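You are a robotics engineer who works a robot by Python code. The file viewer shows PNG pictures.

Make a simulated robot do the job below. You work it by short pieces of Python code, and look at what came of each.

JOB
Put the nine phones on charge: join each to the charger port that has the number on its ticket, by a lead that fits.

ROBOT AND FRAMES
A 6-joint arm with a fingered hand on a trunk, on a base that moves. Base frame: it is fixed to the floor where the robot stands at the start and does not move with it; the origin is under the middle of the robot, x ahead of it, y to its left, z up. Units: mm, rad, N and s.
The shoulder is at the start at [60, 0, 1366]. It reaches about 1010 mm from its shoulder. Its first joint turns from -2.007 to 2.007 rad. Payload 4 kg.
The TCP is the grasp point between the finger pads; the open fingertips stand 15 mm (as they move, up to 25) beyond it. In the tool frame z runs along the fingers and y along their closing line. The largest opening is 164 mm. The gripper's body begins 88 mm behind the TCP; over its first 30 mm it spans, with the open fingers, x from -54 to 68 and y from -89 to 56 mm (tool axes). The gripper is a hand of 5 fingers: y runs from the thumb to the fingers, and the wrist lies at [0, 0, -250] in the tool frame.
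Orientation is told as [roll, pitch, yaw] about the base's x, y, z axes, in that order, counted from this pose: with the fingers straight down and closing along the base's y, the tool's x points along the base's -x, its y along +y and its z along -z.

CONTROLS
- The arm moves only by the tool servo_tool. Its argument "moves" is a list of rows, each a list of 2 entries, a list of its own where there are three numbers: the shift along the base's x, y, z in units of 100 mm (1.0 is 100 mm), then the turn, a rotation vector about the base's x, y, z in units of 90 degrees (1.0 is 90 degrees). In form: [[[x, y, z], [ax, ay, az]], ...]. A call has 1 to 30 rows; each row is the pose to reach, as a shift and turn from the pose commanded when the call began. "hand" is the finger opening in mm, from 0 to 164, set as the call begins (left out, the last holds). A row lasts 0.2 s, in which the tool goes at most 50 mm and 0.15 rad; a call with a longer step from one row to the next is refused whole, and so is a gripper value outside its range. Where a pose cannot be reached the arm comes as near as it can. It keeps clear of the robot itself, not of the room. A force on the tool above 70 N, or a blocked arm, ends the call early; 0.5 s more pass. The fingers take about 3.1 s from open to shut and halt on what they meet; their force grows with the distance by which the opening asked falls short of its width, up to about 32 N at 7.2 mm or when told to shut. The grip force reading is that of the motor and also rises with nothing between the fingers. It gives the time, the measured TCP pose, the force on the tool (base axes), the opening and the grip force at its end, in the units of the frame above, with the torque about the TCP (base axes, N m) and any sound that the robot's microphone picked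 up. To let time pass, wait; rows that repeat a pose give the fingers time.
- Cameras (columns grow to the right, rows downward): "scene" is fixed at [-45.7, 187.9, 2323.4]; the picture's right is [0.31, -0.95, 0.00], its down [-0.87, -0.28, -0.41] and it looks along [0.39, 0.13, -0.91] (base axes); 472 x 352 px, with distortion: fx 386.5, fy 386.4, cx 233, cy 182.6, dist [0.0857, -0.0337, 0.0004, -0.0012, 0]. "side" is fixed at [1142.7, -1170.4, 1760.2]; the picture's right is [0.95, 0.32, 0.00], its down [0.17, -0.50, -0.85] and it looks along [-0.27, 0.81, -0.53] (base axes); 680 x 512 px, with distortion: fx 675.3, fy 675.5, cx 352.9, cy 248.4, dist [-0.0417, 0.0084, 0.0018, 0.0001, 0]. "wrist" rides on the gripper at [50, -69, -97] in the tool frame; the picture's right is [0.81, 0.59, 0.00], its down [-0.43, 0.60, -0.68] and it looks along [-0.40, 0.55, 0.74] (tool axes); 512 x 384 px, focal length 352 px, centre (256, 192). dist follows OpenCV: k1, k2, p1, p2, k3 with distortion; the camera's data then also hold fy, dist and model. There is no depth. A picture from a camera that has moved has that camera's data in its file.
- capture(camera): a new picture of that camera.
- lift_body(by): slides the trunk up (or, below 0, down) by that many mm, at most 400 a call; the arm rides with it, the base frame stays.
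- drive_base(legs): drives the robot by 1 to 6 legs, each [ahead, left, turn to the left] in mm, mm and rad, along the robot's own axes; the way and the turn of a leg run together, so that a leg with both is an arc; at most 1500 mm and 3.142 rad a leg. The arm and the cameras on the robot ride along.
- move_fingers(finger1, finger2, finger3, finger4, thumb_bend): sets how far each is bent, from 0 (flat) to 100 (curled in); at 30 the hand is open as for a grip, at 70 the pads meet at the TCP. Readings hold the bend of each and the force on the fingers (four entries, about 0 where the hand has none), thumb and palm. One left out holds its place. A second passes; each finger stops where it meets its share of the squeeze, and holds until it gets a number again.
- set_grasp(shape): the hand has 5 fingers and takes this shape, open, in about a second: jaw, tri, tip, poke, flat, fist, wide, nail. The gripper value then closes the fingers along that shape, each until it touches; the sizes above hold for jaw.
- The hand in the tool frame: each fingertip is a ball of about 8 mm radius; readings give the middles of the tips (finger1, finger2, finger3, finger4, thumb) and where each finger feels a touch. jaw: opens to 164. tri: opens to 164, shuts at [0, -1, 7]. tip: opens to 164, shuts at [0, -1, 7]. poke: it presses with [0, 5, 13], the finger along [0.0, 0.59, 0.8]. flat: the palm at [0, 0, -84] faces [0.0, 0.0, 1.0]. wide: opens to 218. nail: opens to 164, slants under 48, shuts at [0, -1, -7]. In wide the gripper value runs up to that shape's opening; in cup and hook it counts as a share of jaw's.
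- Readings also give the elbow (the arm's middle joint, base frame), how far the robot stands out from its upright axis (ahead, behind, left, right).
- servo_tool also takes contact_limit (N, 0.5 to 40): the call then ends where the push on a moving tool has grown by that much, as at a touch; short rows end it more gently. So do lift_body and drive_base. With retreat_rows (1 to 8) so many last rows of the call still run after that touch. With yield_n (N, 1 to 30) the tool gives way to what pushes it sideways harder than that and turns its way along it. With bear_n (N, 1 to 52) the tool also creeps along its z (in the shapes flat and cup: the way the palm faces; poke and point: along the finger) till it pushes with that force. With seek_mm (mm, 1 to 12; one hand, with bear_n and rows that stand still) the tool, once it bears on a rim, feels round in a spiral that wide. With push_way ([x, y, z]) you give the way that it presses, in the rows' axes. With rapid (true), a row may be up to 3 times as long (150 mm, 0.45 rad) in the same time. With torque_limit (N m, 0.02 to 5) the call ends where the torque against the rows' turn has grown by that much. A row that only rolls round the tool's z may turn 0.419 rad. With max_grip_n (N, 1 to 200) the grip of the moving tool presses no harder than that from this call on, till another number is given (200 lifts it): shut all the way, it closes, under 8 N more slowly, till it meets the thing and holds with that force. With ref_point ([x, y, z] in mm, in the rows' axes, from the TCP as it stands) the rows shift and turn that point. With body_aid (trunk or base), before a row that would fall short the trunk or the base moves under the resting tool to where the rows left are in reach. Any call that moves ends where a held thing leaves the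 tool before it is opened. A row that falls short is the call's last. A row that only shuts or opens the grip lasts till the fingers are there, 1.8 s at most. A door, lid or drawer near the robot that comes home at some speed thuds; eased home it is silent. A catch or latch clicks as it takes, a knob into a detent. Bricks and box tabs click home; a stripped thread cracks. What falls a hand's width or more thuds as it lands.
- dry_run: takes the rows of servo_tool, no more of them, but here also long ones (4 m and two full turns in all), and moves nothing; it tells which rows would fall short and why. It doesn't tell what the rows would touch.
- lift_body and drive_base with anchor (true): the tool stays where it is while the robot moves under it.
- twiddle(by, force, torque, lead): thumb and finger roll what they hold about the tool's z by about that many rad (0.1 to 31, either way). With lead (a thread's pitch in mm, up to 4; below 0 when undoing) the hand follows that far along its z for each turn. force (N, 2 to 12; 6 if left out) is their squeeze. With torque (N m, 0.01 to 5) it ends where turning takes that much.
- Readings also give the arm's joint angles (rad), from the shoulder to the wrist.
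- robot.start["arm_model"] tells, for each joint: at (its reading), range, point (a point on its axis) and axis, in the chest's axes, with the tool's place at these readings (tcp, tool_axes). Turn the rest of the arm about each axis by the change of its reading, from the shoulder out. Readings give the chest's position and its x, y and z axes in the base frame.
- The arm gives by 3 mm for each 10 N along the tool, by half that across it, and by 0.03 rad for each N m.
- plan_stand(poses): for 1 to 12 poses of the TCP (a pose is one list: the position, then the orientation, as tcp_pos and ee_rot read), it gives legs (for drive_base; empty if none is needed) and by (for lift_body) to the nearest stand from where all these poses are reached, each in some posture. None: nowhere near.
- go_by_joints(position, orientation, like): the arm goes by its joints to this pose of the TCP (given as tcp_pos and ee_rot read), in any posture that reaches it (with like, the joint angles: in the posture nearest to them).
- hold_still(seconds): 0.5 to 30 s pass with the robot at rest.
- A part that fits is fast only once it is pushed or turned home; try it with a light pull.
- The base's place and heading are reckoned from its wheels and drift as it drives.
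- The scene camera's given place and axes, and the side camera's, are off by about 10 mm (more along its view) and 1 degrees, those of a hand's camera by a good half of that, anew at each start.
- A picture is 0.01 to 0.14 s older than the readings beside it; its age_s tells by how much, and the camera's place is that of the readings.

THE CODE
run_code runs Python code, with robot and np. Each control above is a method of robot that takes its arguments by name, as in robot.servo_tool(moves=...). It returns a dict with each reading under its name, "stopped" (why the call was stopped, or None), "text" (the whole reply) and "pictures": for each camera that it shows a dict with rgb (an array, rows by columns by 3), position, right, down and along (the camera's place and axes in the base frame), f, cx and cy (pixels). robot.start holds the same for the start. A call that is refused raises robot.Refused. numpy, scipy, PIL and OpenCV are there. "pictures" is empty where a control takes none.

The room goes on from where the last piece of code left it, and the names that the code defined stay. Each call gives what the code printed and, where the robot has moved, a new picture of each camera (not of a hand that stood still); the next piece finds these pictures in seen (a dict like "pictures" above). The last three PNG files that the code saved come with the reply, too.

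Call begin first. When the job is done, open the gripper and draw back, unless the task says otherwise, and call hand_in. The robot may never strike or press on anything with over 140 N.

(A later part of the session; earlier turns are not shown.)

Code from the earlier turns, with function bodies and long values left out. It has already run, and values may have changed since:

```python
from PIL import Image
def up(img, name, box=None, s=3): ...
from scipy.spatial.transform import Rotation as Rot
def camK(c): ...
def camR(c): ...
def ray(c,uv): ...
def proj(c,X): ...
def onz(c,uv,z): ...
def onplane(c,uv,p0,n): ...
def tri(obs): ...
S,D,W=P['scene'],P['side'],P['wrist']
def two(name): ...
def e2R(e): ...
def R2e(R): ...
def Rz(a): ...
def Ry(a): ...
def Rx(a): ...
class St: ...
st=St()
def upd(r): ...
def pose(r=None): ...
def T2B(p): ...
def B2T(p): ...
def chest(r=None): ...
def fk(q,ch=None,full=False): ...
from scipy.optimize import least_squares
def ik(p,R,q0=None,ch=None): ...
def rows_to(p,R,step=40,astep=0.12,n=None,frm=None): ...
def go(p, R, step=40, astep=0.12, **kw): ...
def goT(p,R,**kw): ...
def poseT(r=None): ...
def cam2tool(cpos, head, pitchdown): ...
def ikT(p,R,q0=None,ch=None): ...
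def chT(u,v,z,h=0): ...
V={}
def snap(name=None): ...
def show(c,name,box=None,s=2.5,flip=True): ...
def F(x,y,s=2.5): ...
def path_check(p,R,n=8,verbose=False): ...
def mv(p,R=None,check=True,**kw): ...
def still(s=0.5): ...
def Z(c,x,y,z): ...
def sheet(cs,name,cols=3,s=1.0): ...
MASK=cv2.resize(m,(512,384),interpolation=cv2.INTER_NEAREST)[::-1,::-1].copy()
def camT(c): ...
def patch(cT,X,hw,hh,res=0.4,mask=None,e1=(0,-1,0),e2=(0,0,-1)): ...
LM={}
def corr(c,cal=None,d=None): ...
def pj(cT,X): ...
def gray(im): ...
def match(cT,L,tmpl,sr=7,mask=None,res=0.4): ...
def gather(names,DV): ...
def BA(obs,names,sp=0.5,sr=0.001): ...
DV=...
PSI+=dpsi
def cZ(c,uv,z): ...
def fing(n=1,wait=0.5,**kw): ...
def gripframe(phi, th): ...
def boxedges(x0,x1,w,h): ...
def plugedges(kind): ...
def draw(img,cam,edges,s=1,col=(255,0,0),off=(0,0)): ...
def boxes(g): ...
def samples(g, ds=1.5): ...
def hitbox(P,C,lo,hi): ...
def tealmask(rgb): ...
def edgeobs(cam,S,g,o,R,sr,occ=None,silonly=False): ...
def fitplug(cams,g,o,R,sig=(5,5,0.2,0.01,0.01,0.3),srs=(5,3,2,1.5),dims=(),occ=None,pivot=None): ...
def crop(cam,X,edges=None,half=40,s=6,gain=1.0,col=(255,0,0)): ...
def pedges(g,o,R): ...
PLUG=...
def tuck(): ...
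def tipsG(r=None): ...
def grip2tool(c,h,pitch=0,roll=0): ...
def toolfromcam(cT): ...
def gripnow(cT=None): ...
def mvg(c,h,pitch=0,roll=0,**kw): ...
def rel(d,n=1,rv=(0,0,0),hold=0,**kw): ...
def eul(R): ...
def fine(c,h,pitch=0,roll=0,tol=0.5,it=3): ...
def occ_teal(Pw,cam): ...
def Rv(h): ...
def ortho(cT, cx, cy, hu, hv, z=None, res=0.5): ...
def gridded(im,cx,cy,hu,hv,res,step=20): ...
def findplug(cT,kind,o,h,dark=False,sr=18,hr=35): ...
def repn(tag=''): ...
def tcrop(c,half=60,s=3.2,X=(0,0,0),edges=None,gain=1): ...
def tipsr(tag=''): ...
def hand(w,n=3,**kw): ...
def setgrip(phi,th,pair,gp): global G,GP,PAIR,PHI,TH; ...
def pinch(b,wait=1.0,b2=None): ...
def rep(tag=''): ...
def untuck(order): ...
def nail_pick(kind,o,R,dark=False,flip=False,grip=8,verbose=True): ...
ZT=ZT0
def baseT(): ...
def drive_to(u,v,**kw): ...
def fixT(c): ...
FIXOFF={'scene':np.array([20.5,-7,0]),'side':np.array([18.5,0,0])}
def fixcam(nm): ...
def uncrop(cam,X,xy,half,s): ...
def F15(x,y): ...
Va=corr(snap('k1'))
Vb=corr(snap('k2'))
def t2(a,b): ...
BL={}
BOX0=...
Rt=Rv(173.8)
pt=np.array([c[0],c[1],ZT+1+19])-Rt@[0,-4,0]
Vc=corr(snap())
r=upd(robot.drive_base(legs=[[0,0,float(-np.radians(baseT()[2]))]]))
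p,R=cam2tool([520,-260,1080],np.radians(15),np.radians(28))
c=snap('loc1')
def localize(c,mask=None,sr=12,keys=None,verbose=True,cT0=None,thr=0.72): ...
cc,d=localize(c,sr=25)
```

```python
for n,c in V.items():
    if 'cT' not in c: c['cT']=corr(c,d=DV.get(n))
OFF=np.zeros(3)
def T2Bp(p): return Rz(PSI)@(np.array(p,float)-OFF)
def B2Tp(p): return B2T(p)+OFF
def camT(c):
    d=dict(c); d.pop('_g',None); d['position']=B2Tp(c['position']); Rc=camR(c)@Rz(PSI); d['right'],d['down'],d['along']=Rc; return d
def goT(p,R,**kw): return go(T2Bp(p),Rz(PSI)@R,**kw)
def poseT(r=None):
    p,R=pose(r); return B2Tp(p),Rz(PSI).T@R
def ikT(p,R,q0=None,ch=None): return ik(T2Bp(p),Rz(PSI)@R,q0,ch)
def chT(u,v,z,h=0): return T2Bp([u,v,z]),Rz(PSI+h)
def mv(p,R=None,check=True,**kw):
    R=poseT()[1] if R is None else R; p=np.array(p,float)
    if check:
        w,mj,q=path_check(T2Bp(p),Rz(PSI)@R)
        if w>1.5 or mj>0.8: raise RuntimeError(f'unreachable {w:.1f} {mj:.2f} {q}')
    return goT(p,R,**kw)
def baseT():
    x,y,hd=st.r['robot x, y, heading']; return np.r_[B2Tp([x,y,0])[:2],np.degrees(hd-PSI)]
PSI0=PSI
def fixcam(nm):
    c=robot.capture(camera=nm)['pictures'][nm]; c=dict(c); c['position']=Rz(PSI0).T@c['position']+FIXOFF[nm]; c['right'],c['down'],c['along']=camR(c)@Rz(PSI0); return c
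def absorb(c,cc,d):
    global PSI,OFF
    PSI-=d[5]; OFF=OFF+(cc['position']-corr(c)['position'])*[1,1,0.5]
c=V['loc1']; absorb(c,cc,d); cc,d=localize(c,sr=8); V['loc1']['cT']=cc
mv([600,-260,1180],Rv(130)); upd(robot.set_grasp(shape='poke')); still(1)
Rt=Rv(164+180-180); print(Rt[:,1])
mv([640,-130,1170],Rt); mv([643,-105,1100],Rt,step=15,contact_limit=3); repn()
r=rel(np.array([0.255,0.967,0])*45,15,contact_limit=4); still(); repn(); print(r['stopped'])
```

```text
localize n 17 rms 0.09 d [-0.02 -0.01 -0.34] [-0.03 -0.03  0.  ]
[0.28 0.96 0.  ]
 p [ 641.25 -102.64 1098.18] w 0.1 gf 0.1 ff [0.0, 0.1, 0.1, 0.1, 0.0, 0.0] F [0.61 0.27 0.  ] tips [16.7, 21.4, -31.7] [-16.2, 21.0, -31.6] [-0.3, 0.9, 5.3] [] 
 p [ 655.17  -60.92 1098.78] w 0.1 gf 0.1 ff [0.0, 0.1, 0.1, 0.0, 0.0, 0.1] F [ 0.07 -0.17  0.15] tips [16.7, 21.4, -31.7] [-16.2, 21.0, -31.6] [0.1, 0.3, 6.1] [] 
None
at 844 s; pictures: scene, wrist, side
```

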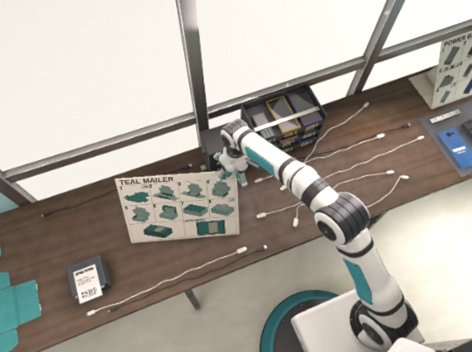

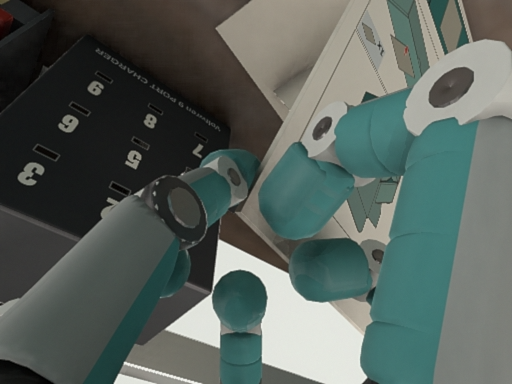

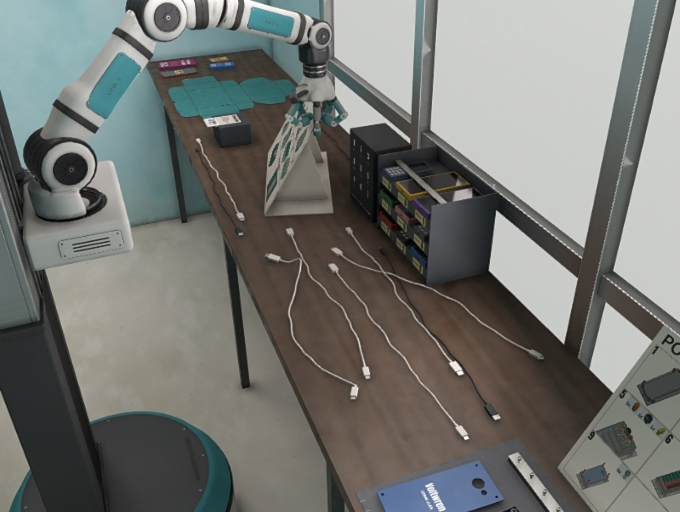

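```python
SIGN0=dict(TR=np.array([658.4,-74.3,1115]),TL=np.array([765.9,334.0,1118]),baseR=np.array([691,-91.5,854]),BL=np.array([630.7,371,853]),scene=S,side=D)
rel([-12,-35,10],3); mv([600,-130,1200],Rv(164)); upd(robot.set_grasp(shape='tip'))
mv([520,-200,1230],Rv(164))
r=drive_to(30,150); print(r['stopped'],baseT())
mv([660,140,1230],Rv(164),hand=164); still(); Va=corr(snap()); mv([600,60,1230],Rv(120)); still(); Vb=corr(snap())
sheet([Va,Vb],'a.png',2,1.5)
```

```text
None [ 26.45 149.75   0.91]
at 855 s; pictures: scene, wrist, side, a.png
```

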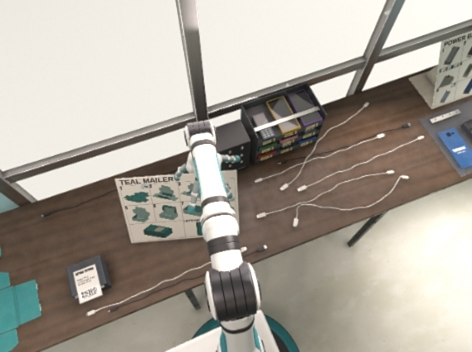

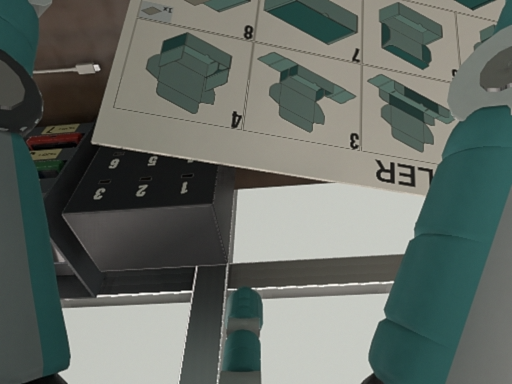

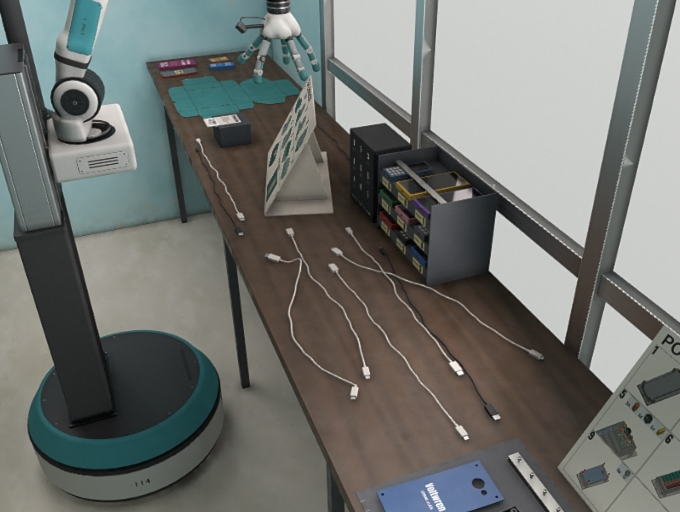

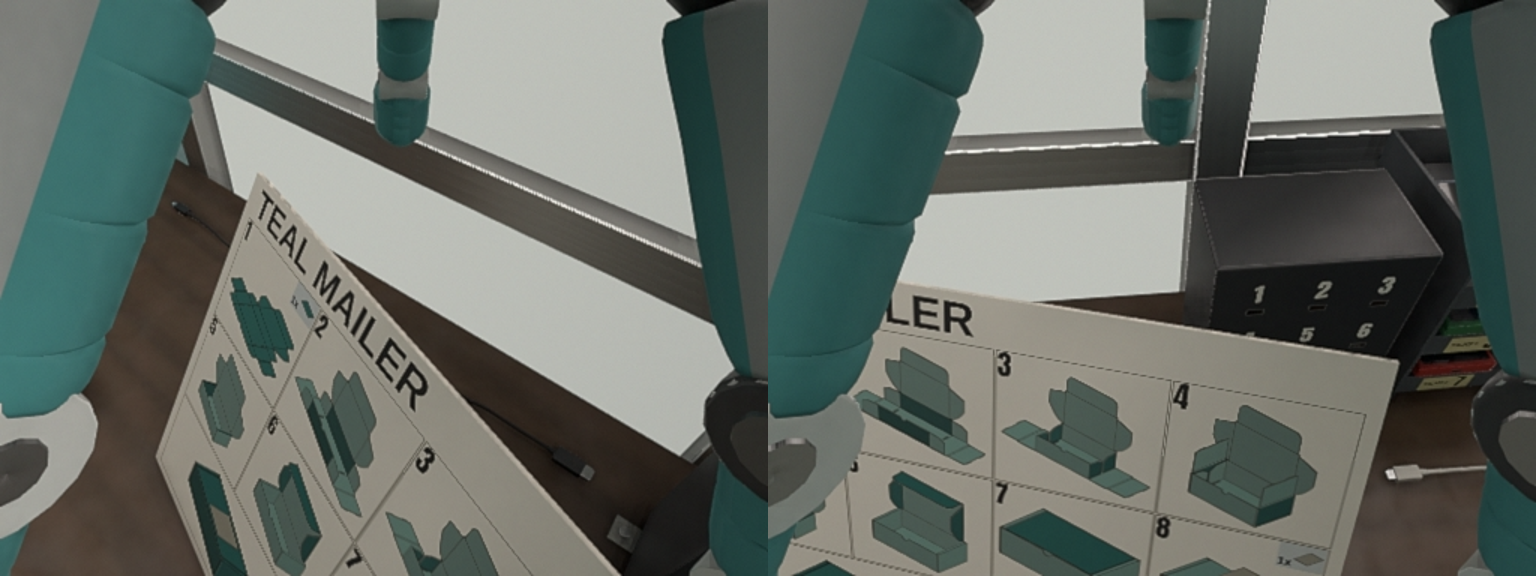

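```python
TL=onz(Va,F15(262,174),1117); TR=onz(Vb,F15(1399-768,361),1115); print(TL,TR,np.linalg.norm(TL-TR),onz(Va,F15(156,457),ZT+2), 'L9 A',onz(Va,F15(572,461),ZT+6))
dd=(TL-TR); dd[2]=0; dd/=np.linalg.norm(dd); hs=np.degrees(np.arctan2(dd[1],dd[0])); nh=np.array([-dd[1],dd[0],0]); print(hs)
Rt=Rot.from_rotvec(dd*np.radians(10)).as_matrix()@Rv(hs); print(Rt[:,2],Rt[:,1])
if Rt[:,2]@nh<0: Rt=Rot.from_rotvec(dd*np.radians(-10)).as_matrix()@Rv(hs)
mid=(TL+TR)/2; pin=mid+nh*8.5+[0,0,-16]
pt=pin-Rt@[0,-1,6.5]
print(ikT(pt,Rt))
upd(robot.lift_body(by=180,anchor=True))
mv(pt+[0,0,60],Rt,hand=40); still(2); mv(pt,Rt,step=10,contact_limit=3); repn()
hand(0,8,max_grip_n=5); still(1); repn()
```

```text
[ 768.09  334.53 1117.  ] [ 648.86  -61.52 1115.  ] 413.6112607728998 [626.85 385.23 853.3 ] L9 A [866.11  78.14 857.3 ]
73.2446968095549
[-0.17  0.05 -0.98] [ 0.94 -0.28 -0.17]
(array([0.05, 0.71, 0.  , 1.19, 0.05, 1.41, 0.25]), np.float64(2.490204943207031e-13))
 p [ 702.84  139.2  1106.68] w 38.1 gf 0.1 ff [0.0, 0.0, 0.1, 0.1, 0.0, 0.1] F [ 0.26 -0.47  0.5 ] tips [15.9, 22.7, 6.8] [-15.7, 21.8, 7.1] [0.5, -28.1, 7.3] [] 
 p [ 702.36  137.52 1106.48] w 0.8 gf 4.6 ff [0.0, 5.3, 0.0, 0.1, 4.3, 0.0] F [-0.07 -0.07 -0.18] tips [5.9, 7.2, 8.5] [-6.9, 6.9, 7.8] [-0.7, -8.1, 6.3] [[3.5, 3.9, 6.0], [-0.1, -3.8, 8.2]]
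at 869 s; pictures: scene, wrist, side
```

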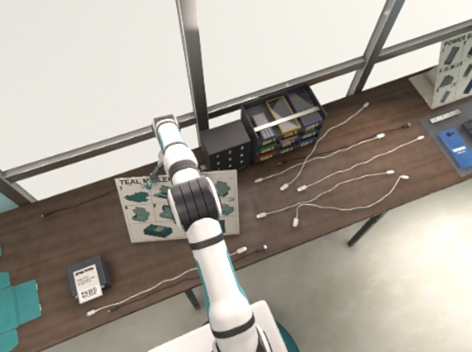

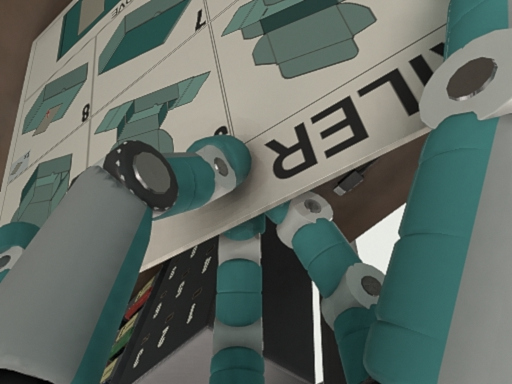

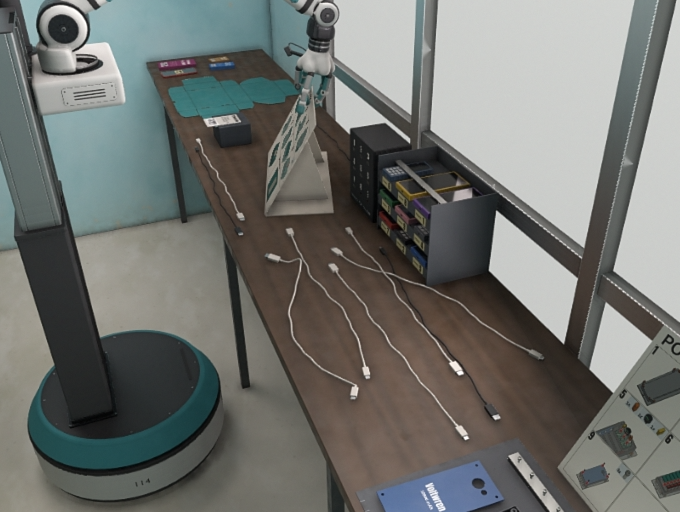

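```python
hand(0,2,max_grip_n=8)
r=rel([4,50,1],12,contact_limit=5); repn()
b=baseT(); r=drive_to(b[0]+12,b[1]+115,contact_limit=6); still(); repn()
```

```text
p [ 706.24  190.15 1106.38] w 1.8 gf 8.1 ff [0.0, 6.4, 8.0, 0.0, 7.5, 0.0] F [-0.55 -0.97 -0.6 ] tips [6.0, 6.3, 6.6] [-5.6, 6.8, 6.9] [-0.7, -8.1, 6.3] [[2.4, 4.1, 6.7], [-3.5, 4.5, 6.0], [0.2, -3.2, 8.8]] 
 p [ 718.14  303.55 1107.18] w 1.7 gf 7.3 ff [0.0, 0.0, 9.5, 0.0, 8.7, 0.0] F [ 0.55 -0.31  0.27] tips [6.0, 6.3, 6.6] [-5.6, 6.8, 6.9] [-0.4, -8.8, 6.6] [[-5.2, 2.6, 5.8], [1.4, -4.1, 8.6]]
at 876 s; pictures: scene, wrist, side
```

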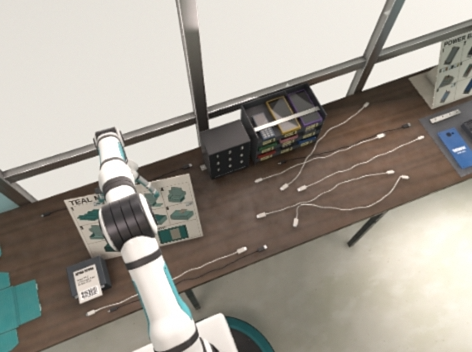

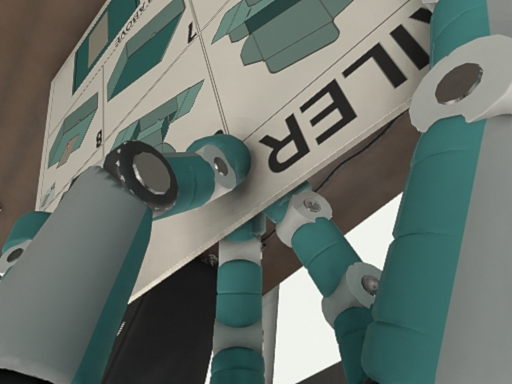

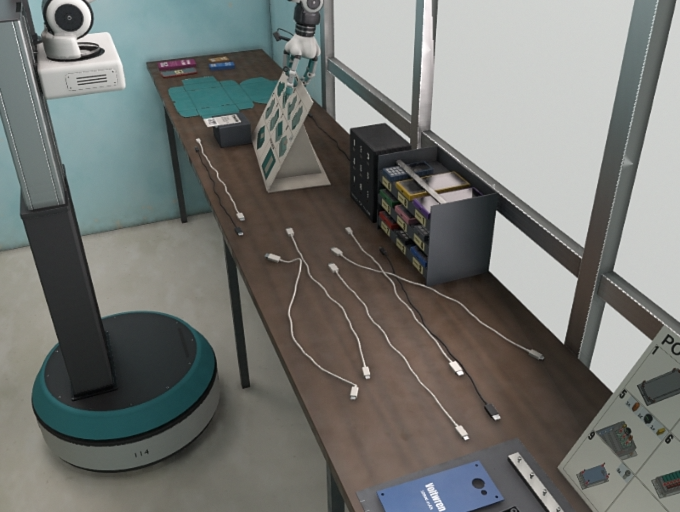

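```python
hand(45,4,max_grip_n=200); still(1); mv(poseT()[0]+[-20,0,70],Rv(hs)); 
mv([560,270,1230],Rv(130),hand=164); still(); Va=corr(snap('sg2')); 
r=drive_to(-30,-300); print(r['stopped'],baseT())
upd(robot.lift_body(by=-200,anchor=True))
p,R=cam2tool([520,-260,1080],np.radians(15),np.radians(28)); mv(p,R); still(); c=snap(); cc,d=localize(c,sr=20); absorb(c,cc,d)
mv([560,-300,1000],Rv(120))
upd(robot.set_grasp(shape='nail')); hand(34); still(2); tipsr('nail34')
t0=st.r['time']
fing(wait=2,finger1=100); tipsr(st.r['time']-t0); fing(wait=2,finger4=100); tipsr(st.r['time']-t0); still(2); tipsr(st.r['time']-t0)
c1=snap()
t0=st.r['time']; r=rel([0,0,0.3],1,hand=24); tipsr(('hand24',round(r['time']-t0,2)))
r=fing(wait=0,finger1=100,finger4=100); tipsr(round(r['time']-t0,2)); still(2); tipsr()
c2=snap(); sheet([c1,c2,Va],'a.png',3,1)
```

```text
None [ -31.28 -295.69    0.28]
short 5.2 0.003
localize n 15 rms 0.07 d [ 3.    2.66 -0.73] [-0.03 -0.03  0.36]
nail34 [0.0, 67.0, 67.0, 0.0, 56.0] (118.4,-12.2) (24.6,-6.5) (24.4,-7.6) (119.3,-11.2) (25.0,-7.3) [0.0, 0.0, 0.1, 0.1, 0.0, 0.0]
3.2999999999999545 [97.0, 67.0, 67.0, 0.0, 53.0] (-22.5,-41.7) (24.6,-6.5) (24.4,-7.6) (119.3,-11.2) (25.0,-7.3) [0.0, 0.1, 0.1, 0.0, 0.1, 0.0]
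6.600000000000023 [100.0, 67.0, 67.0, 89.0, 55.0] (-21.3,-49.7) (24.6,-6.5) (24.4,-7.6) (-15.8,-25.7) (25.0,-7.3) [0.0, 0.0, 0.0, 0.0, 0.1, 0.0]
8.600000000000023 [100.0, 67.0, 67.0, 90.0, 55.0] (-22.4,-51.8) (24.6,-6.5) (24.4,-7.6) (-15.1,-27.3) (25.0,-7.3) [0.1, 0.0, 0.0, 0.1, 0.0, 0.0]
('hand24', 1.9) [0.0, 71.0, 71.0, 0.0, 58.0] (118.2,-10.8) (18.4,-7.9) (17.9,-7.8) (116.4,-9.6) (18.7,-8.2) [0.0, 0.0, 0.0, 0.1, 0.1, 0.0]
3.1 [42.0, 70.0, 70.0, 39.0, 58.0] (64.1,12.6) (19.6,-8.1) (19.9,-7.9) (68.9,14.0) (19.7,-6.6) [0.0, 0.0, 0.1, 0.1, 0.0, 0.0]
 [75.0, 70.0, 70.0, 73.0, 56.0] (4.7,-5.1) (19.6,-8.1) (19.9,-7.9) (4.2,1.4) (19.7,-6.6) [0.0, 0.0, 0.0, 0.0, 0.1, 0.0]
at 916 s; pictures: scene, wrist, side, a.png
```

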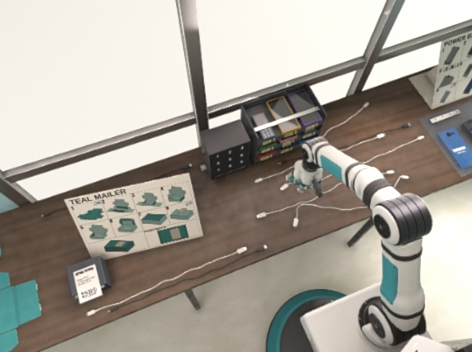

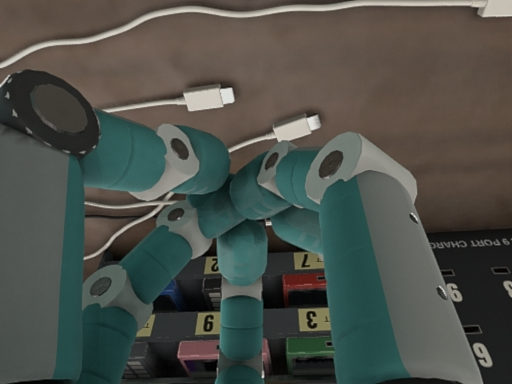

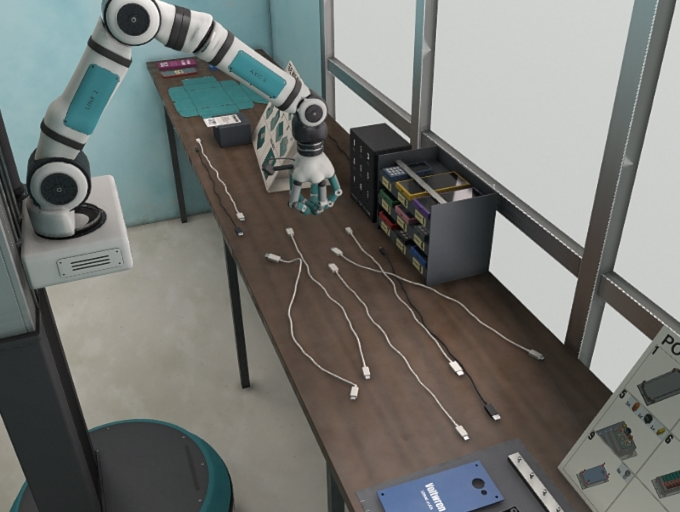

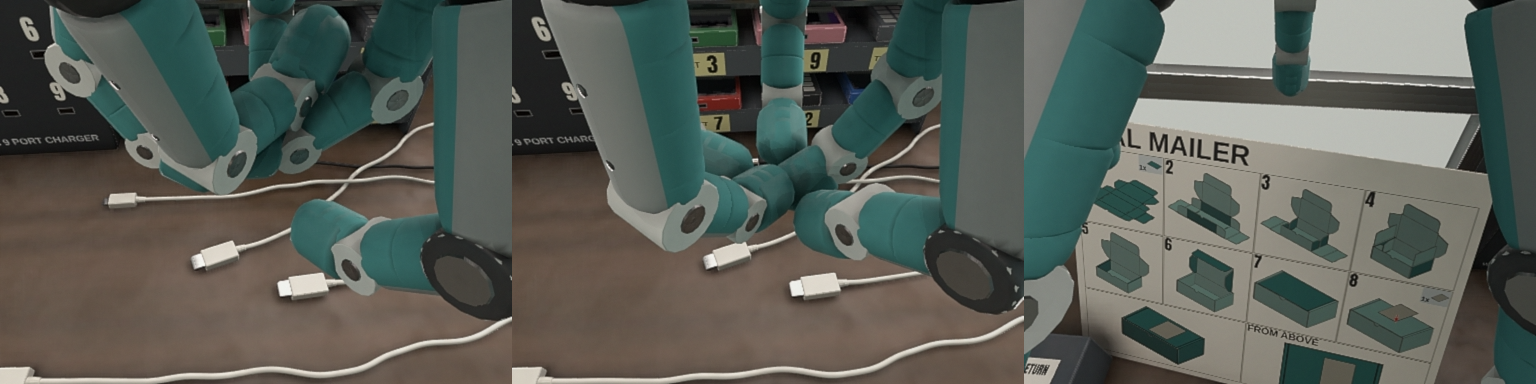

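```python
def nailtuck(w):
    hand(w+12,1); hand(w,1); still(1.0)
    fing(wait=2.5,finger1=100); fing(wait=3.5,finger4=100)
nailtuck(24); tipsr('tucked')
r=fing(wait=0,finger2=80); tipsr('f2 80'); still(0.5); tipsr(); still(1); tipsr()
nailtuck(24); tipsr('tucked')
r=fing(wait=0,thumb_bend=80); tipsr('th 80'); still(0.5); tipsr(); still(1); tipsr()
nailtuck(24); tipsr('tucked')
r=fing(wait=0,thumb_bend=90,finger2=90,finger3=90); tipsr('all 90'); still(0.5); tipsr(); still(1); tipsr()
```

```text
tucked [100.0, 70.0, 70.0, 90.0, 60.0] (-22.7,-51.5) (20.3,-7.5) (20.9,-7.0) (-16.3,-27.6) (19.9,-6.8) [0.0, 0.0, 0.1, 0.1, 0.0, 0.1]
f2 80 [100.0, 78.0, 70.0, 90.0, 60.0] (-22.1,-52.9) (-3.6,-5.6) (20.9,-7.0) (-15.7,-29.2) (19.9,-6.8) [0.0, 0.0, 0.0, 0.0, 0.1, 0.0]
 [100.0, 79.0, 70.0, 91.0, 59.0] (-23.1,-52.7) (-5.6,-6.5) (20.9,-7.0) (-15.7,-29.2) (19.9,-6.8) [0.0, 0.0, 0.1, 0.0, 0.0, 0.0]
 [100.0, 79.0, 70.0, 91.0, 60.0] (-23.1,-52.7) (-5.6,-6.5) (20.9,-7.0) (-15.7,-29.2) (19.9,-6.8) [0.0, 0.0, 0.0, 0.0, 0.0, 0.0]
tucked [100.0, 70.0, 70.0, 89.0, 60.0] (-21.9,-51.9) (20.7,-6.0) (19.2,-7.5) (-15.9,-25.7) (19.7,-6.7) [0.0, 0.0, 0.0, 0.1, 0.0, 0.0]
th 80 [100.0, 70.0, 70.0, 91.0, 83.0] (-21.7,-53.8) (20.7,-6.0) (21.2,-6.4) (-16.7,-30.6) (-8.8,-5.7) [0.0, 0.0, 0.1, 0.0, 0.0, 0.0]
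 [100.0, 70.0, 70.0, 91.0, 81.0] (-21.7,-53.8) (20.7,-6.0) (21.2,-6.4) (-16.8,-30.6) (-8.4,-6.5) [0.0, 0.0, 0.0, 0.0, 0.1, 0.0]
 [100.0, 70.0, 70.0, 91.0, 83.0] (-21.7,-53.8) (20.7,-6.0) (21.2,-6.4) (-16.8,-30.6) (-8.1,-6.0) [0.0, 0.0, 0.0, 0.0, 0.0, 0.1]
tucked [100.0, 70.0, 70.0, 90.0, 60.0] (-22.4,-52.2) (20.9,-7.7) (19.7,-7.2) (-14.4,-28.4) (19.7,-7.6) [0.0, 0.0, 0.1, 0.0, 0.0, 0.1]
all 90 [100.0, 72.0, 72.0, 90.0, 74.0] (-22.4,-52.2) (13.4,-3.6) (14.9,-4.0) (-14.9,-28.4) (-3.9,-4.9) [0.0, 0.0, 0.0, 0.1, 0.1, 0.1]
 [100.0, 71.0, 71.0, 90.0, 76.0] (-22.4,-52.2) (13.4,-3.6) (14.9,-4.0) (-14.9,-28.4) (-3.9,-4.9) [0.1, 0.0, 0.0, 0.0, 0.1, 0.0]
 [100.0, 71.0, 71.0, 90.0, 77.0] (-22.4,-52.2) (13.4,-3.6) (14.9,-4.0) (-14.9,-28.4) (-4.7,-5.4) [0.1, 0.1, 0.0, 0.0, 0.0, 0.0]
at 959 s; pictures: scene, wrist, side
```

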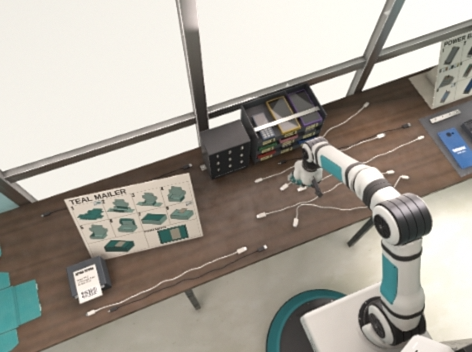

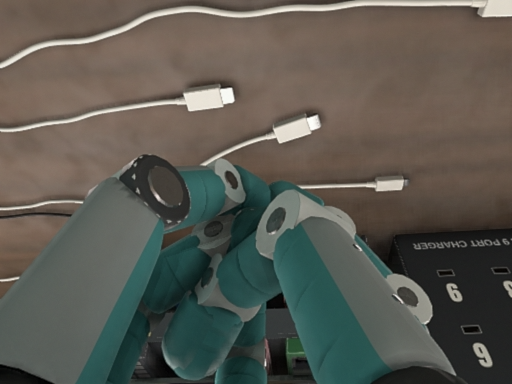

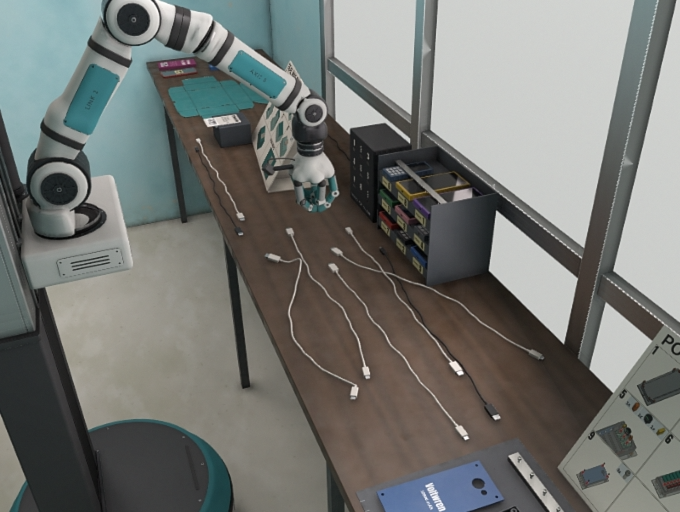

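```python
hand(60,1); mv([548,-135,930],Rv(90)); still(1); cT=corr(snap())
o,R,gg,info=findplug(cT,'A',[548,-118],85); print(o,eul(R),info['n'],info['rms'])
def tuck_hover(kind,o,R,back=None,w=None):
    g=PLUG[kind]; h=eul(R)[2]; Rt=Rv(h); cc=o-(g['L']/2 if back is None else back)*R[:,0]; pt=np.array([cc[0],cc[1],ZT+22])-Rt@np.array([0,-1.2,0])
    mv(pt+[0,0,25],Rt); nailtuck(w or 24); tipsr('tucked'); mv(pt,Rt,check=False); still(0.7)
    cT=corr(snap()); p_,R_=toolfromcam(cT)
    o2,R2,gg,info=fitplug([cT],g,o,R,occ=occ_teal,srs=(4,3,2,1.5)); print('refit',o2-o,info['n'])
    if info['n']>25 and np.linalg.norm(o2-o)<4: pt[:2]+=(o2-o)[:2]
    rel([pt[0]-p_[0],pt[1]-p_[1],ZT+4-p_[2]],3,hold=1); repn('low')
    rel([0,0,0],1,hold=7,bear_n=2); repn('bear')
tuck_hover('A',o,R,back=16)
cs=[snap()]
r=fing(wait=0,thumb_bend=85,finger2=85,finger3=85); repn('close'); cs.append(snap()); still(1); repn('wait'); cs.append(snap())
rel([0,0,24],3,hold=1); repn('lift'); still(2); repn(); cs.append(snap())
Image.fromarray(np.hstack([tcrop(c) for c in cs])).save('a.png')
```

```text
short 4.7 0.006
[ 546.36 -123.06  854.83] [-1.58 -0.12 85.98] 99 0.36
tucked [100.0, 70.0, 71.0, 89.0, 59.0] (-21.3,-52.1) (21.4,-7.1) (20.6,-8.7) (-17.4,-25.5) (19.4,-6.8) [0.0, 0.1, 0.1, 0.1, 0.0, 0.1]
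refit [ 1.42 -1.03 -1.58] 76
low p [ 547.17 -137.59  855.02] w 42.5 gf 0.0 ff [0.1, 0.1, 0.2, 0.0, 0.0, 0.0] F [-0.18 -0.37  0.4 ] tips [12.6, 17.3, -7.1] [-12.2, 16.6, -8.7] [-0.2, -19.4, -6.8] [] 
bear p [ 548.02 -136.86  851.22] w 42.6 gf 0.3 ff [0.1, 0.2, 0.0, 0.0, 0.2, 0.0] F [ 0.15  0.17 -0.02] tips [12.6, 17.3, -7.1] [-12.2, 16.6, -8.7] [-0.2, -19.4, -6.8] [[0.1, -20.1, 1.1]] 
close p [ 545.29 -136.57  860.62] w 47.8 gf 31.5 ff [0.0, 13.6, 11.0, 0.0, 38.5, 0.0] F [-5.65 -0.24 16.42] tips [9.4, 15.1, 2.9] [-8.4, 15.2, 2.9] [0.6, -9.5, 3.0] [[10.4, 10.1, 5.2], [-8.9, 10.9, 3.9], [0.3, -6.1, 6.4]] 
wait p [ 545.02 -136.74  861.22] w 48.0 gf 33.2 ff [0.1, 13.2, 11.4, 0.1, 41.6, 0.1] F [-9.53 -0.85 28.67] tips [9.1, 16.3, 4.9] [-9.3, 16.1, 3.1] [0.0, -10.4, 4.3] [[10.2, 11.1, 4.8], [-8.5, 10.1, 5.2], [0.9, -5.9, 6.7]] 
lift p [ 547.02 -138.24  872.72] w 48.3 gf 20.8 ff [0.1, 10.9, 10.9, 0.1, 20.6, 0.0] F [0.2  0.09 0.3 ] tips [10.3, 16.2, 5.8] [-10.4, 17.6, 5.8] [-0.6, -4.9, 5.3] [[13.7, 13.8, 15.3], [-12.2, 13.6, 14.2], [0.3, -0.5, 7.4]] 
 p [ 547.02 -138.24  872.52] w 49.3 gf 20.7 ff [0.0, 10.8, 10.4, 0.0, 19.3, 0.1] F [ 0.11 -0.09  0.  ] tips [10.3, 18.2, 5.9] [-8.7, 18.2, 6.4] [-0.1, -5.0, 5.8] [[13.3, 13.4, 15.0], [-11.5, 13.5, 15.1], [0.1, -1.1, 8.6]]
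at 987 s; pictures: scene, wrist, side, a.png
```

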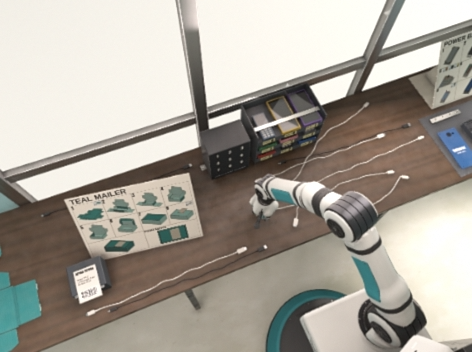

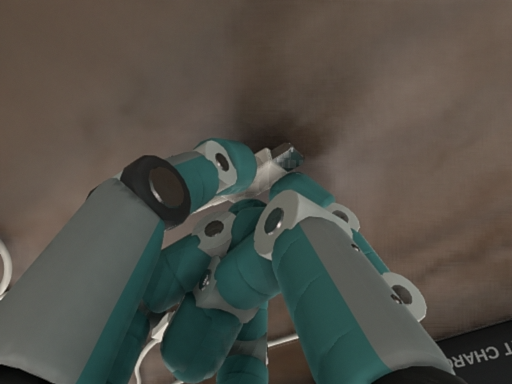

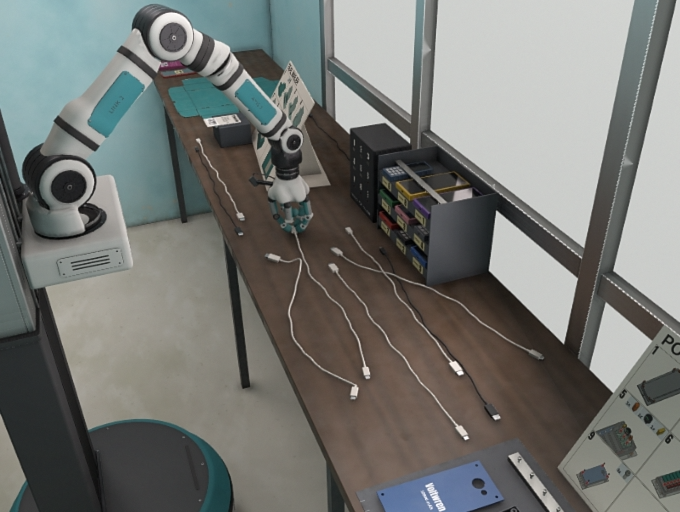

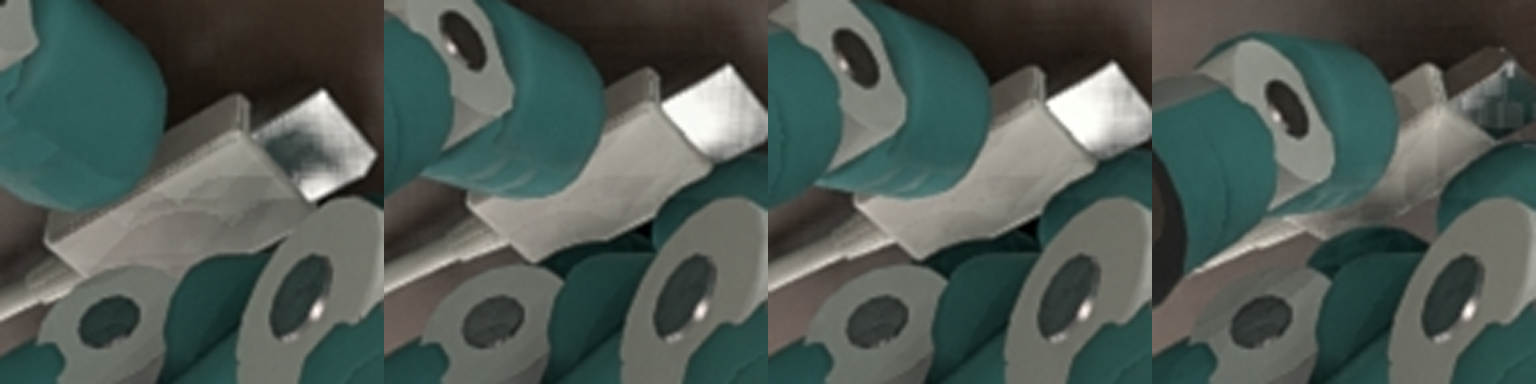

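```python
rel([0,0,0],1,hold=4,max_grip_n=6); still(1.5); repn('lim6')
rel([0,0,-12],6,contact_limit=2); repn('down')
fing(wait=1,thumb_bend=60,finger2=60,finger3=60); repn('open')
rel([0,0,25],2); still(); cT=corr(snap())
o,R,gg,info=findplug(cT,'A',o,86); print(o,eul(R),info['n'],info['rms'])
for b in (62,64,65,66): fing(wait=0.5,thumb_bend=b-1,finger2=b,finger3=b); repn(b)
Image.fromarray(crop(cT,o,pedges(gg,o,R),50,4)).save('a.png')
```

```text
lim6 p [ 547.02 -138.24  872.42] w 49.1 gf 7.9 ff [0.0, 4.4, 4.3, 0.0, 7.4, 0.1] F [-0.03  0.05 -0.11] tips [10.3, 18.2, 5.9] [-8.6, 18.8, 5.5] [-0.1, -5.0, 5.8] [[13.0, 14.5, 15.0], [-12.6, 14.7, 14.6], [-0.1, 0.0, 7.8]] 
down p [ 548.68 -138.43  870.22] w 49.2 gf 7.6 ff [0.0, 4.2, 4.0, 0.0, 7.4, 0.0] F [0.32 0.39 1.1 ] tips [10.3, 18.2, 5.9] [-8.6, 18.8, 5.5] [-0.1, -5.0, 5.8] [[13.0, 14.5, 15.3], [-12.9, 15.8, 15.0], [0.2, 0.1, 8.0]] stopped in row 4: the force on the tool changed by as much as was asked; the commanded pose now lies on the row's line, as far along as the tool got
open p [ 548.68 -138.43  870.12] w 59.8 gf 0.2 ff [0.1, 0.0, 0.1, 0.0, 0.2, 0.0] F [0.16 0.17 0.07] tips [15.9, 22.6, 7.1] [-17.1, 22.6, 6.5] [0.2, -25.3, 10.8] [] 
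[ 555.23 -124.18  853.26] [-1.77  0.51 85.82] 97 0.34
62 p [ 547.7  -136.47  893.62] w 56.7 gf 0.0 ff [0.0, 0.0, 0.0, 0.0, 0.1, 0.0] F [-0.02 -0.47 -0.18] tips [14.5, 19.7, 6.6] [-15.3, 19.2, 6.0] [-0.5, -26.3, 6.8] [] 
64 p [ 547.7  -136.47  893.62] w 51.9 gf 0.0 ff [0.1, 0.1, 0.0, 0.0, 0.0, 0.0] F [ 0.26  0.5  -0.16] tips [11.7, 16.4, 7.2] [-12.0, 17.5, 5.9] [-0.1, -18.9, 4.2] [] 
65 p [ 547.7  -136.47  893.62] w 49.7 gf 0.1 ff [0.0, 0.0, 0.1, 0.1, 0.1, 0.1] F [-0.04  0.37 -0.12] tips [11.1, 15.3, 6.4] [-11.2, 13.9, 7.4] [0.2, -17.5, 2.2] [] 
66 p [ 547.7  -136.47  893.62] w 44.8 gf 0.1 ff [0.0, 0.1, 0.0, 0.1, 0.0, 0.0] F [0.3  0.09 0.22] tips [10.0, 13.6, 6.9] [-10.6, 12.7, 7.3] [-0.4, -12.1, -1.3] []
at 1000 s; pictures: scene, wrist, side, a.png
```

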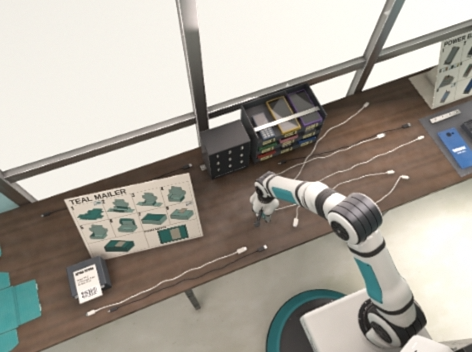

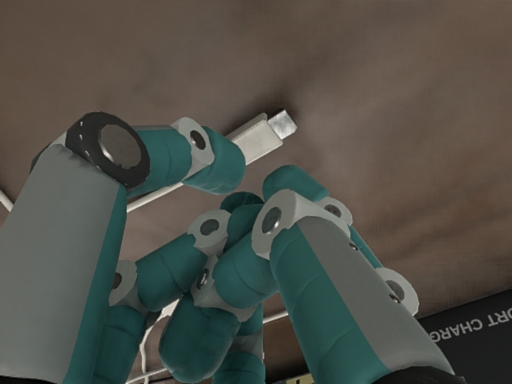

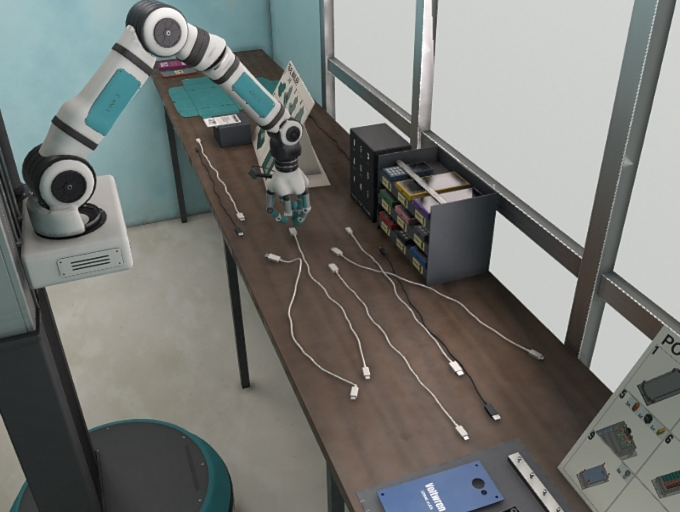

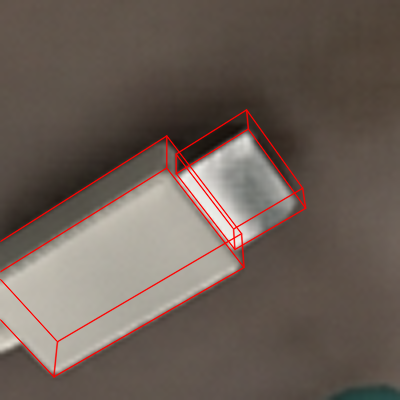

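```python
def th(): t=st.r['fingertips'][4]; return (round(-t[1],1),t[2],int(st.r['bend'][4]))
out=[]
for i in range(6): still(0.5); out.append(th())
print(out)
for seq in ([65,65,65],[58,60,62,63,64,65,66],[50,63,63,63],[63,64,63,62]):
    out=[]
    for b in seq: fing(wait=0,thumb_bend=b); a=th(); still(1); out.append((b,a,th()))
    print(out)
```

```text
[(11.2, -2.2, 69), (12.4, -1.9, 68), (11.2, -4.0, 66), (9.4, -4.3, 65), (10.5, -3.3, 68), (11.0, -3.5, 66)]
[(65, (9.0, -5.1, 65), (11.1, -4.1, 66)), (65, (8.3, -5.7, 65), (10.2, -3.8, 68)), (65, (9.1, -6.0, 65), (10.0, -3.2, 68))]
[(58, (21.7, 0.0, 61), (25.8, -3.0, 57)), (60, (22.2, -3.4, 61), (19.3, -6.3, 60)), (62, (16.3, -4.5, 63), (14.4, -7.3, 62)), (63, (15.5, -3.7, 64), (12.8, -7.1, 63)), (64, (11.0, -3.8, 65), (11.2, -6.7, 64)), (65, (10.2, -3.6, 68), (9.1, -5.7, 65)), (66, (9.3, -3.3, 69), (8.1, -3.7, 67))]
[(50, (17.0, -1.8, 64), (27.0, -1.2, 59)), (63, (12.8, -4.8, 64), (13.1, -6.1, 63)), (63, (13.2, -3.4, 64), (13.4, -6.0, 64)), (63, (15.2, -4.1, 64), (11.8, -6.2, 63))]
[(63, (13.9, -3.4, 64), (12.9, -7.6, 64)), (64, (12.1, -3.9, 65), (11.0, -6.0, 65)), (63, (13.8, -3.5, 64), (14.3, -7.5, 64)), (62, (14.5, -3.6, 63), (15.1, -7.3, 62))]
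at 1042 s; pictures: scene, wrist, side
```

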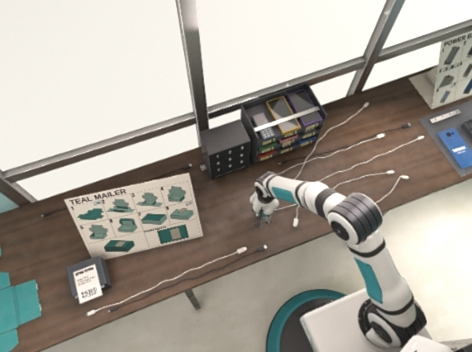

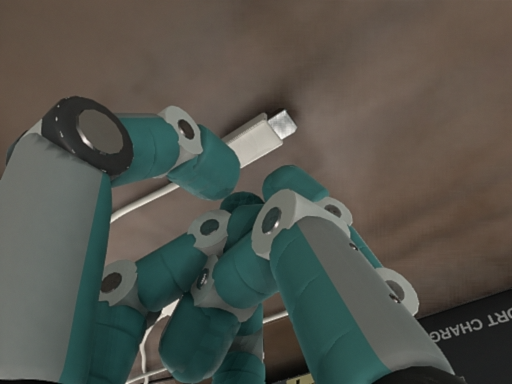

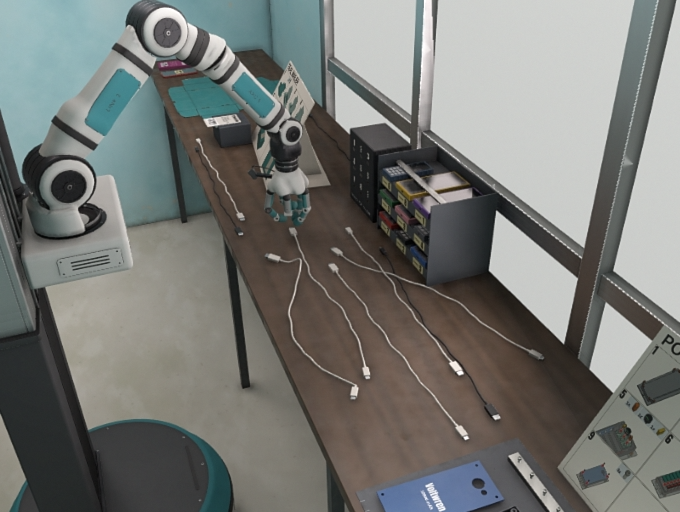

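```python
def obs(tag,n=3):
    out=[]
    for i in range(n): still(0.7); out.append(th())
    t=st.r['fingertips']; print(tag,out,t[1],t[2],st.r['finger_force'])
rel([0,0,0],1,max_grip_n=200); obs('200')
fing(wait=0,finger2=60,finger3=60); obs('f23 60')
fing(wait=0,thumb_bend=40); obs('th40')
fing(wait=0,thumb_bend=62); obs('th62')
fing(wait=0,finger2=66,finger3=66); obs('f23 66')
fing(wait=0,thumb_bend=65); obs('th65')
rel([0,0,0],1,max_grip_n=6); obs('6N')
fing(wait=0,thumb_bend=62); obs('th62')
fing(wait=0,thumb_bend=65); obs('th65')
```

```text
200 [(19.7, 3.5, 63), (21.6, 5.9, 63), (21.6, 5.9, 63)] [10.0, 13.6, 6.9] [-10.6, 12.7, 7.3] 0.1
f23 60 [(24.0, 6.4, 62), (24.0, 6.4, 62), (24.0, 6.4, 62)] [17.1, 22.4, 7.5] [-16.9, 22.9, 5.9] 0.0
th40 [(69.4, 7.4, 41), (69.4, 7.4, 41), (69.4, 7.4, 41)] [17.1, 22.4, 7.5] [-16.9, 22.9, 5.9] 0.1
th62 [(24.8, 7.0, 62), (24.8, 7.0, 62), (24.8, 7.0, 62)] [17.1, 22.4, 7.5] [-16.9, 22.9, 5.9] 0.2
f23 66 [(22.2, 4.4, 63), (22.2, 4.4, 63), (22.2, 4.4, 63)] [9.9, 13.9, 7.0] [-9.3, 13.6, 6.4] 0.0
th65 [(16.2, 4.9, 68), (16.2, 4.9, 68), (16.2, 4.9, 68)] [9.9, 13.9, 7.0] [-9.3, 13.6, 6.4] 0.1
6N [(13.9, 2.8, 66), (13.9, 2.8, 66), (13.9, 2.8, 66)] [9.9, 13.9, 7.0] [-9.3, 13.6, 6.4] 0.0
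th62 [(18.7, 3.3, 63), (18.7, 3.3, 63), (18.7, 3.3, 63)] [9.9, 13.9, 7.0] [-9.3, 13.6, 6.4] 0.0
th65 [(13.7, 0.6, 69), (12.3, -1.6, 66), (9.8, -4.3, 66)] [9.9, 13.9, 7.0] [-9.3, 13.6, 6.4] 0.0
at 1069 s; pictures: scene, wrist, side
```

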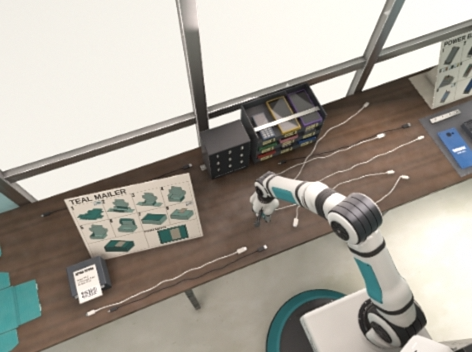

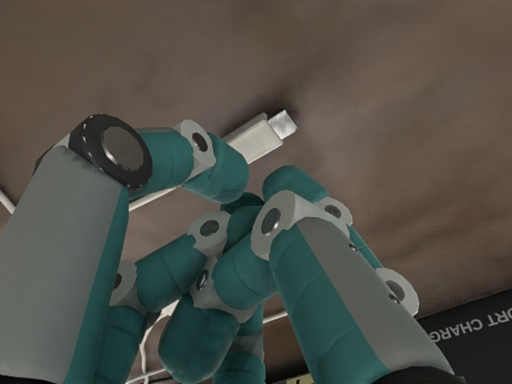

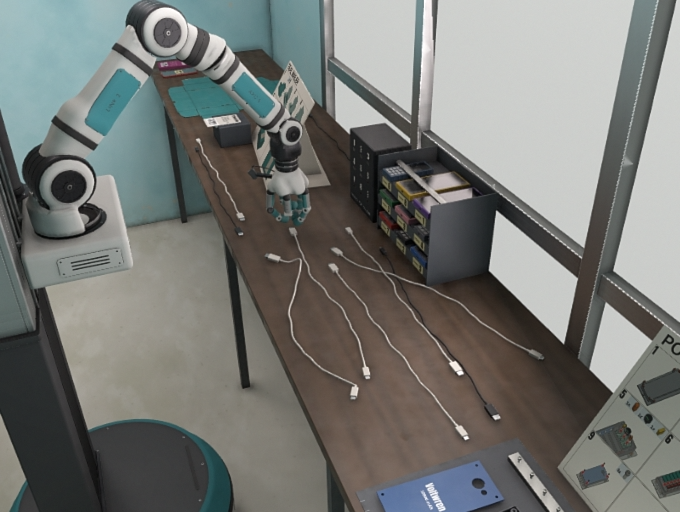

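```python
rel([0,0,60],2,max_grip_n=200); hand(164,2); still(1.5); tipsr()
mv([600,-400,1150],Rv(130))
p,R=cam2tool([660,-520,1200],np.radians(10),np.radians(45)); mv(p,R); still(); c=snap('w1'); Va,_=localize(c,sr=6)
p,R=cam2tool([690,-600,1170],np.radians(50),np.radians(42)); mv(p,R); still(); c=snap('w2'); Vb,_=localize(c,sr=6)
Va=Va or corr(V['w1']); Vb=Vb or corr(V['w2'])
Image.fromarray(np.hstack([crop(c,[790,-485,1055],None,90,4.2,1.4) for c in (Va,Vb)])).save('a.png')
```

```text
[0.0, 30.0, 30.0, 5.0, 30.0] (118.1,-11.0) (90.6,5.4) (90.3,5.4) (114.4,-8.0) (89.3,7.2) [0.1, 0.0, 0.0, 0.0, 0.1, 0.0]
Traceback (most recent call last):
  File "code77", line 4, in <module>
    p,R=cam2tool([660,-520,1200],np.radians(10),np.radians(45)); mv(p,R); still(); c=snap('w1'); Va,_=localize(c,sr=6)
                                                                 ~~^^^^^
  File "code67", line 18, in mv
    if w>1.5 or mj>0.8: raise RuntimeError(f'unreachable {w:.1f} {mj:.2f} {q}')
                        ^^^^^^^^^^^^^^^^^^^^^^^^^^^^^^^^^^^^^^^^^^^^^^^^^^^^^^^
RuntimeError: unreachable 14.5 0.14 [ 0.31  0.98  0.    0.67  0.02  1.41 -1.1 ]
at 1077 s; pictures: scene, wrist, side
```

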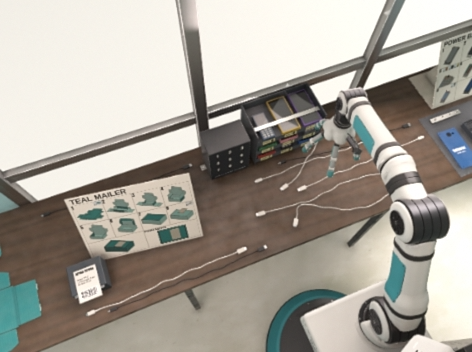

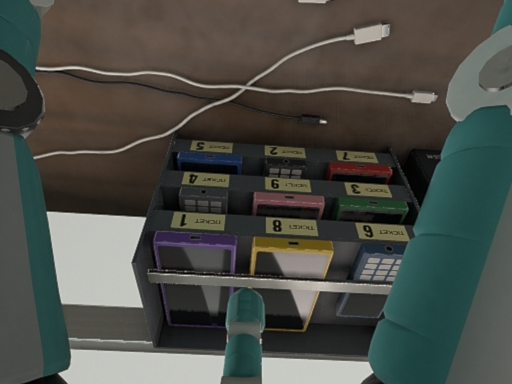

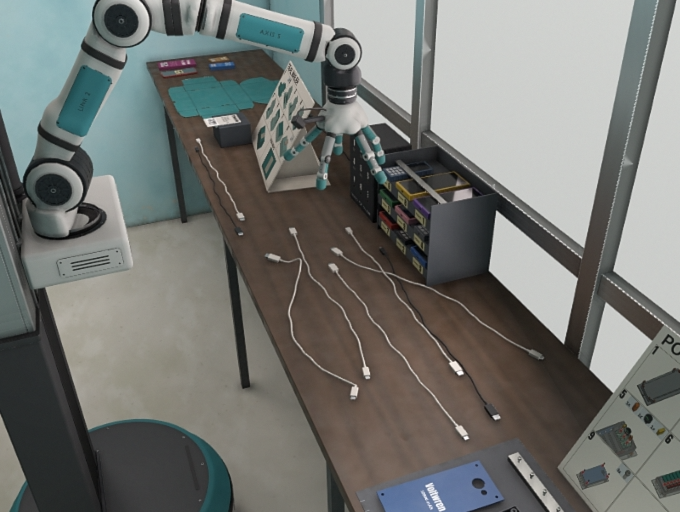

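```python
p,R=cam2tool([620,-470,1150],np.radians(0),np.radians(32)); print(p); mv(p,R); still(); c=snap('w1'); Va,_=localize(c,sr=6)
p,R=cam2tool([650,-600,1140],np.radians(48),np.radians(32)); print(p); mv(p,R); still(); c=snap('w2'); Vb,_=localize(c,sr=6)
Va=Va or corr(V['w1']); Vb=Vb or corr(V['w2'])
Image.fromarray(np.hstack([crop(c,[790,-485,1055],None,90,4.2,1.4) for c in (Va,Vb)])).save('a.png')
```

```text
[ 727.81 -469.77 1078.96]
localize n 5 rms 0.13 d [-1.01 -1.14  0.66] [-0.01 -0.    0.45]
[ 721.97 -519.72 1068.96]
short 4.1 0.008
localize n 13 rms 0.15 d [-0.29 -0.18  1.81] [ 0.02  0.04 -0.21]
at 1082 s; pictures: scene, wrist, side, a.png
```

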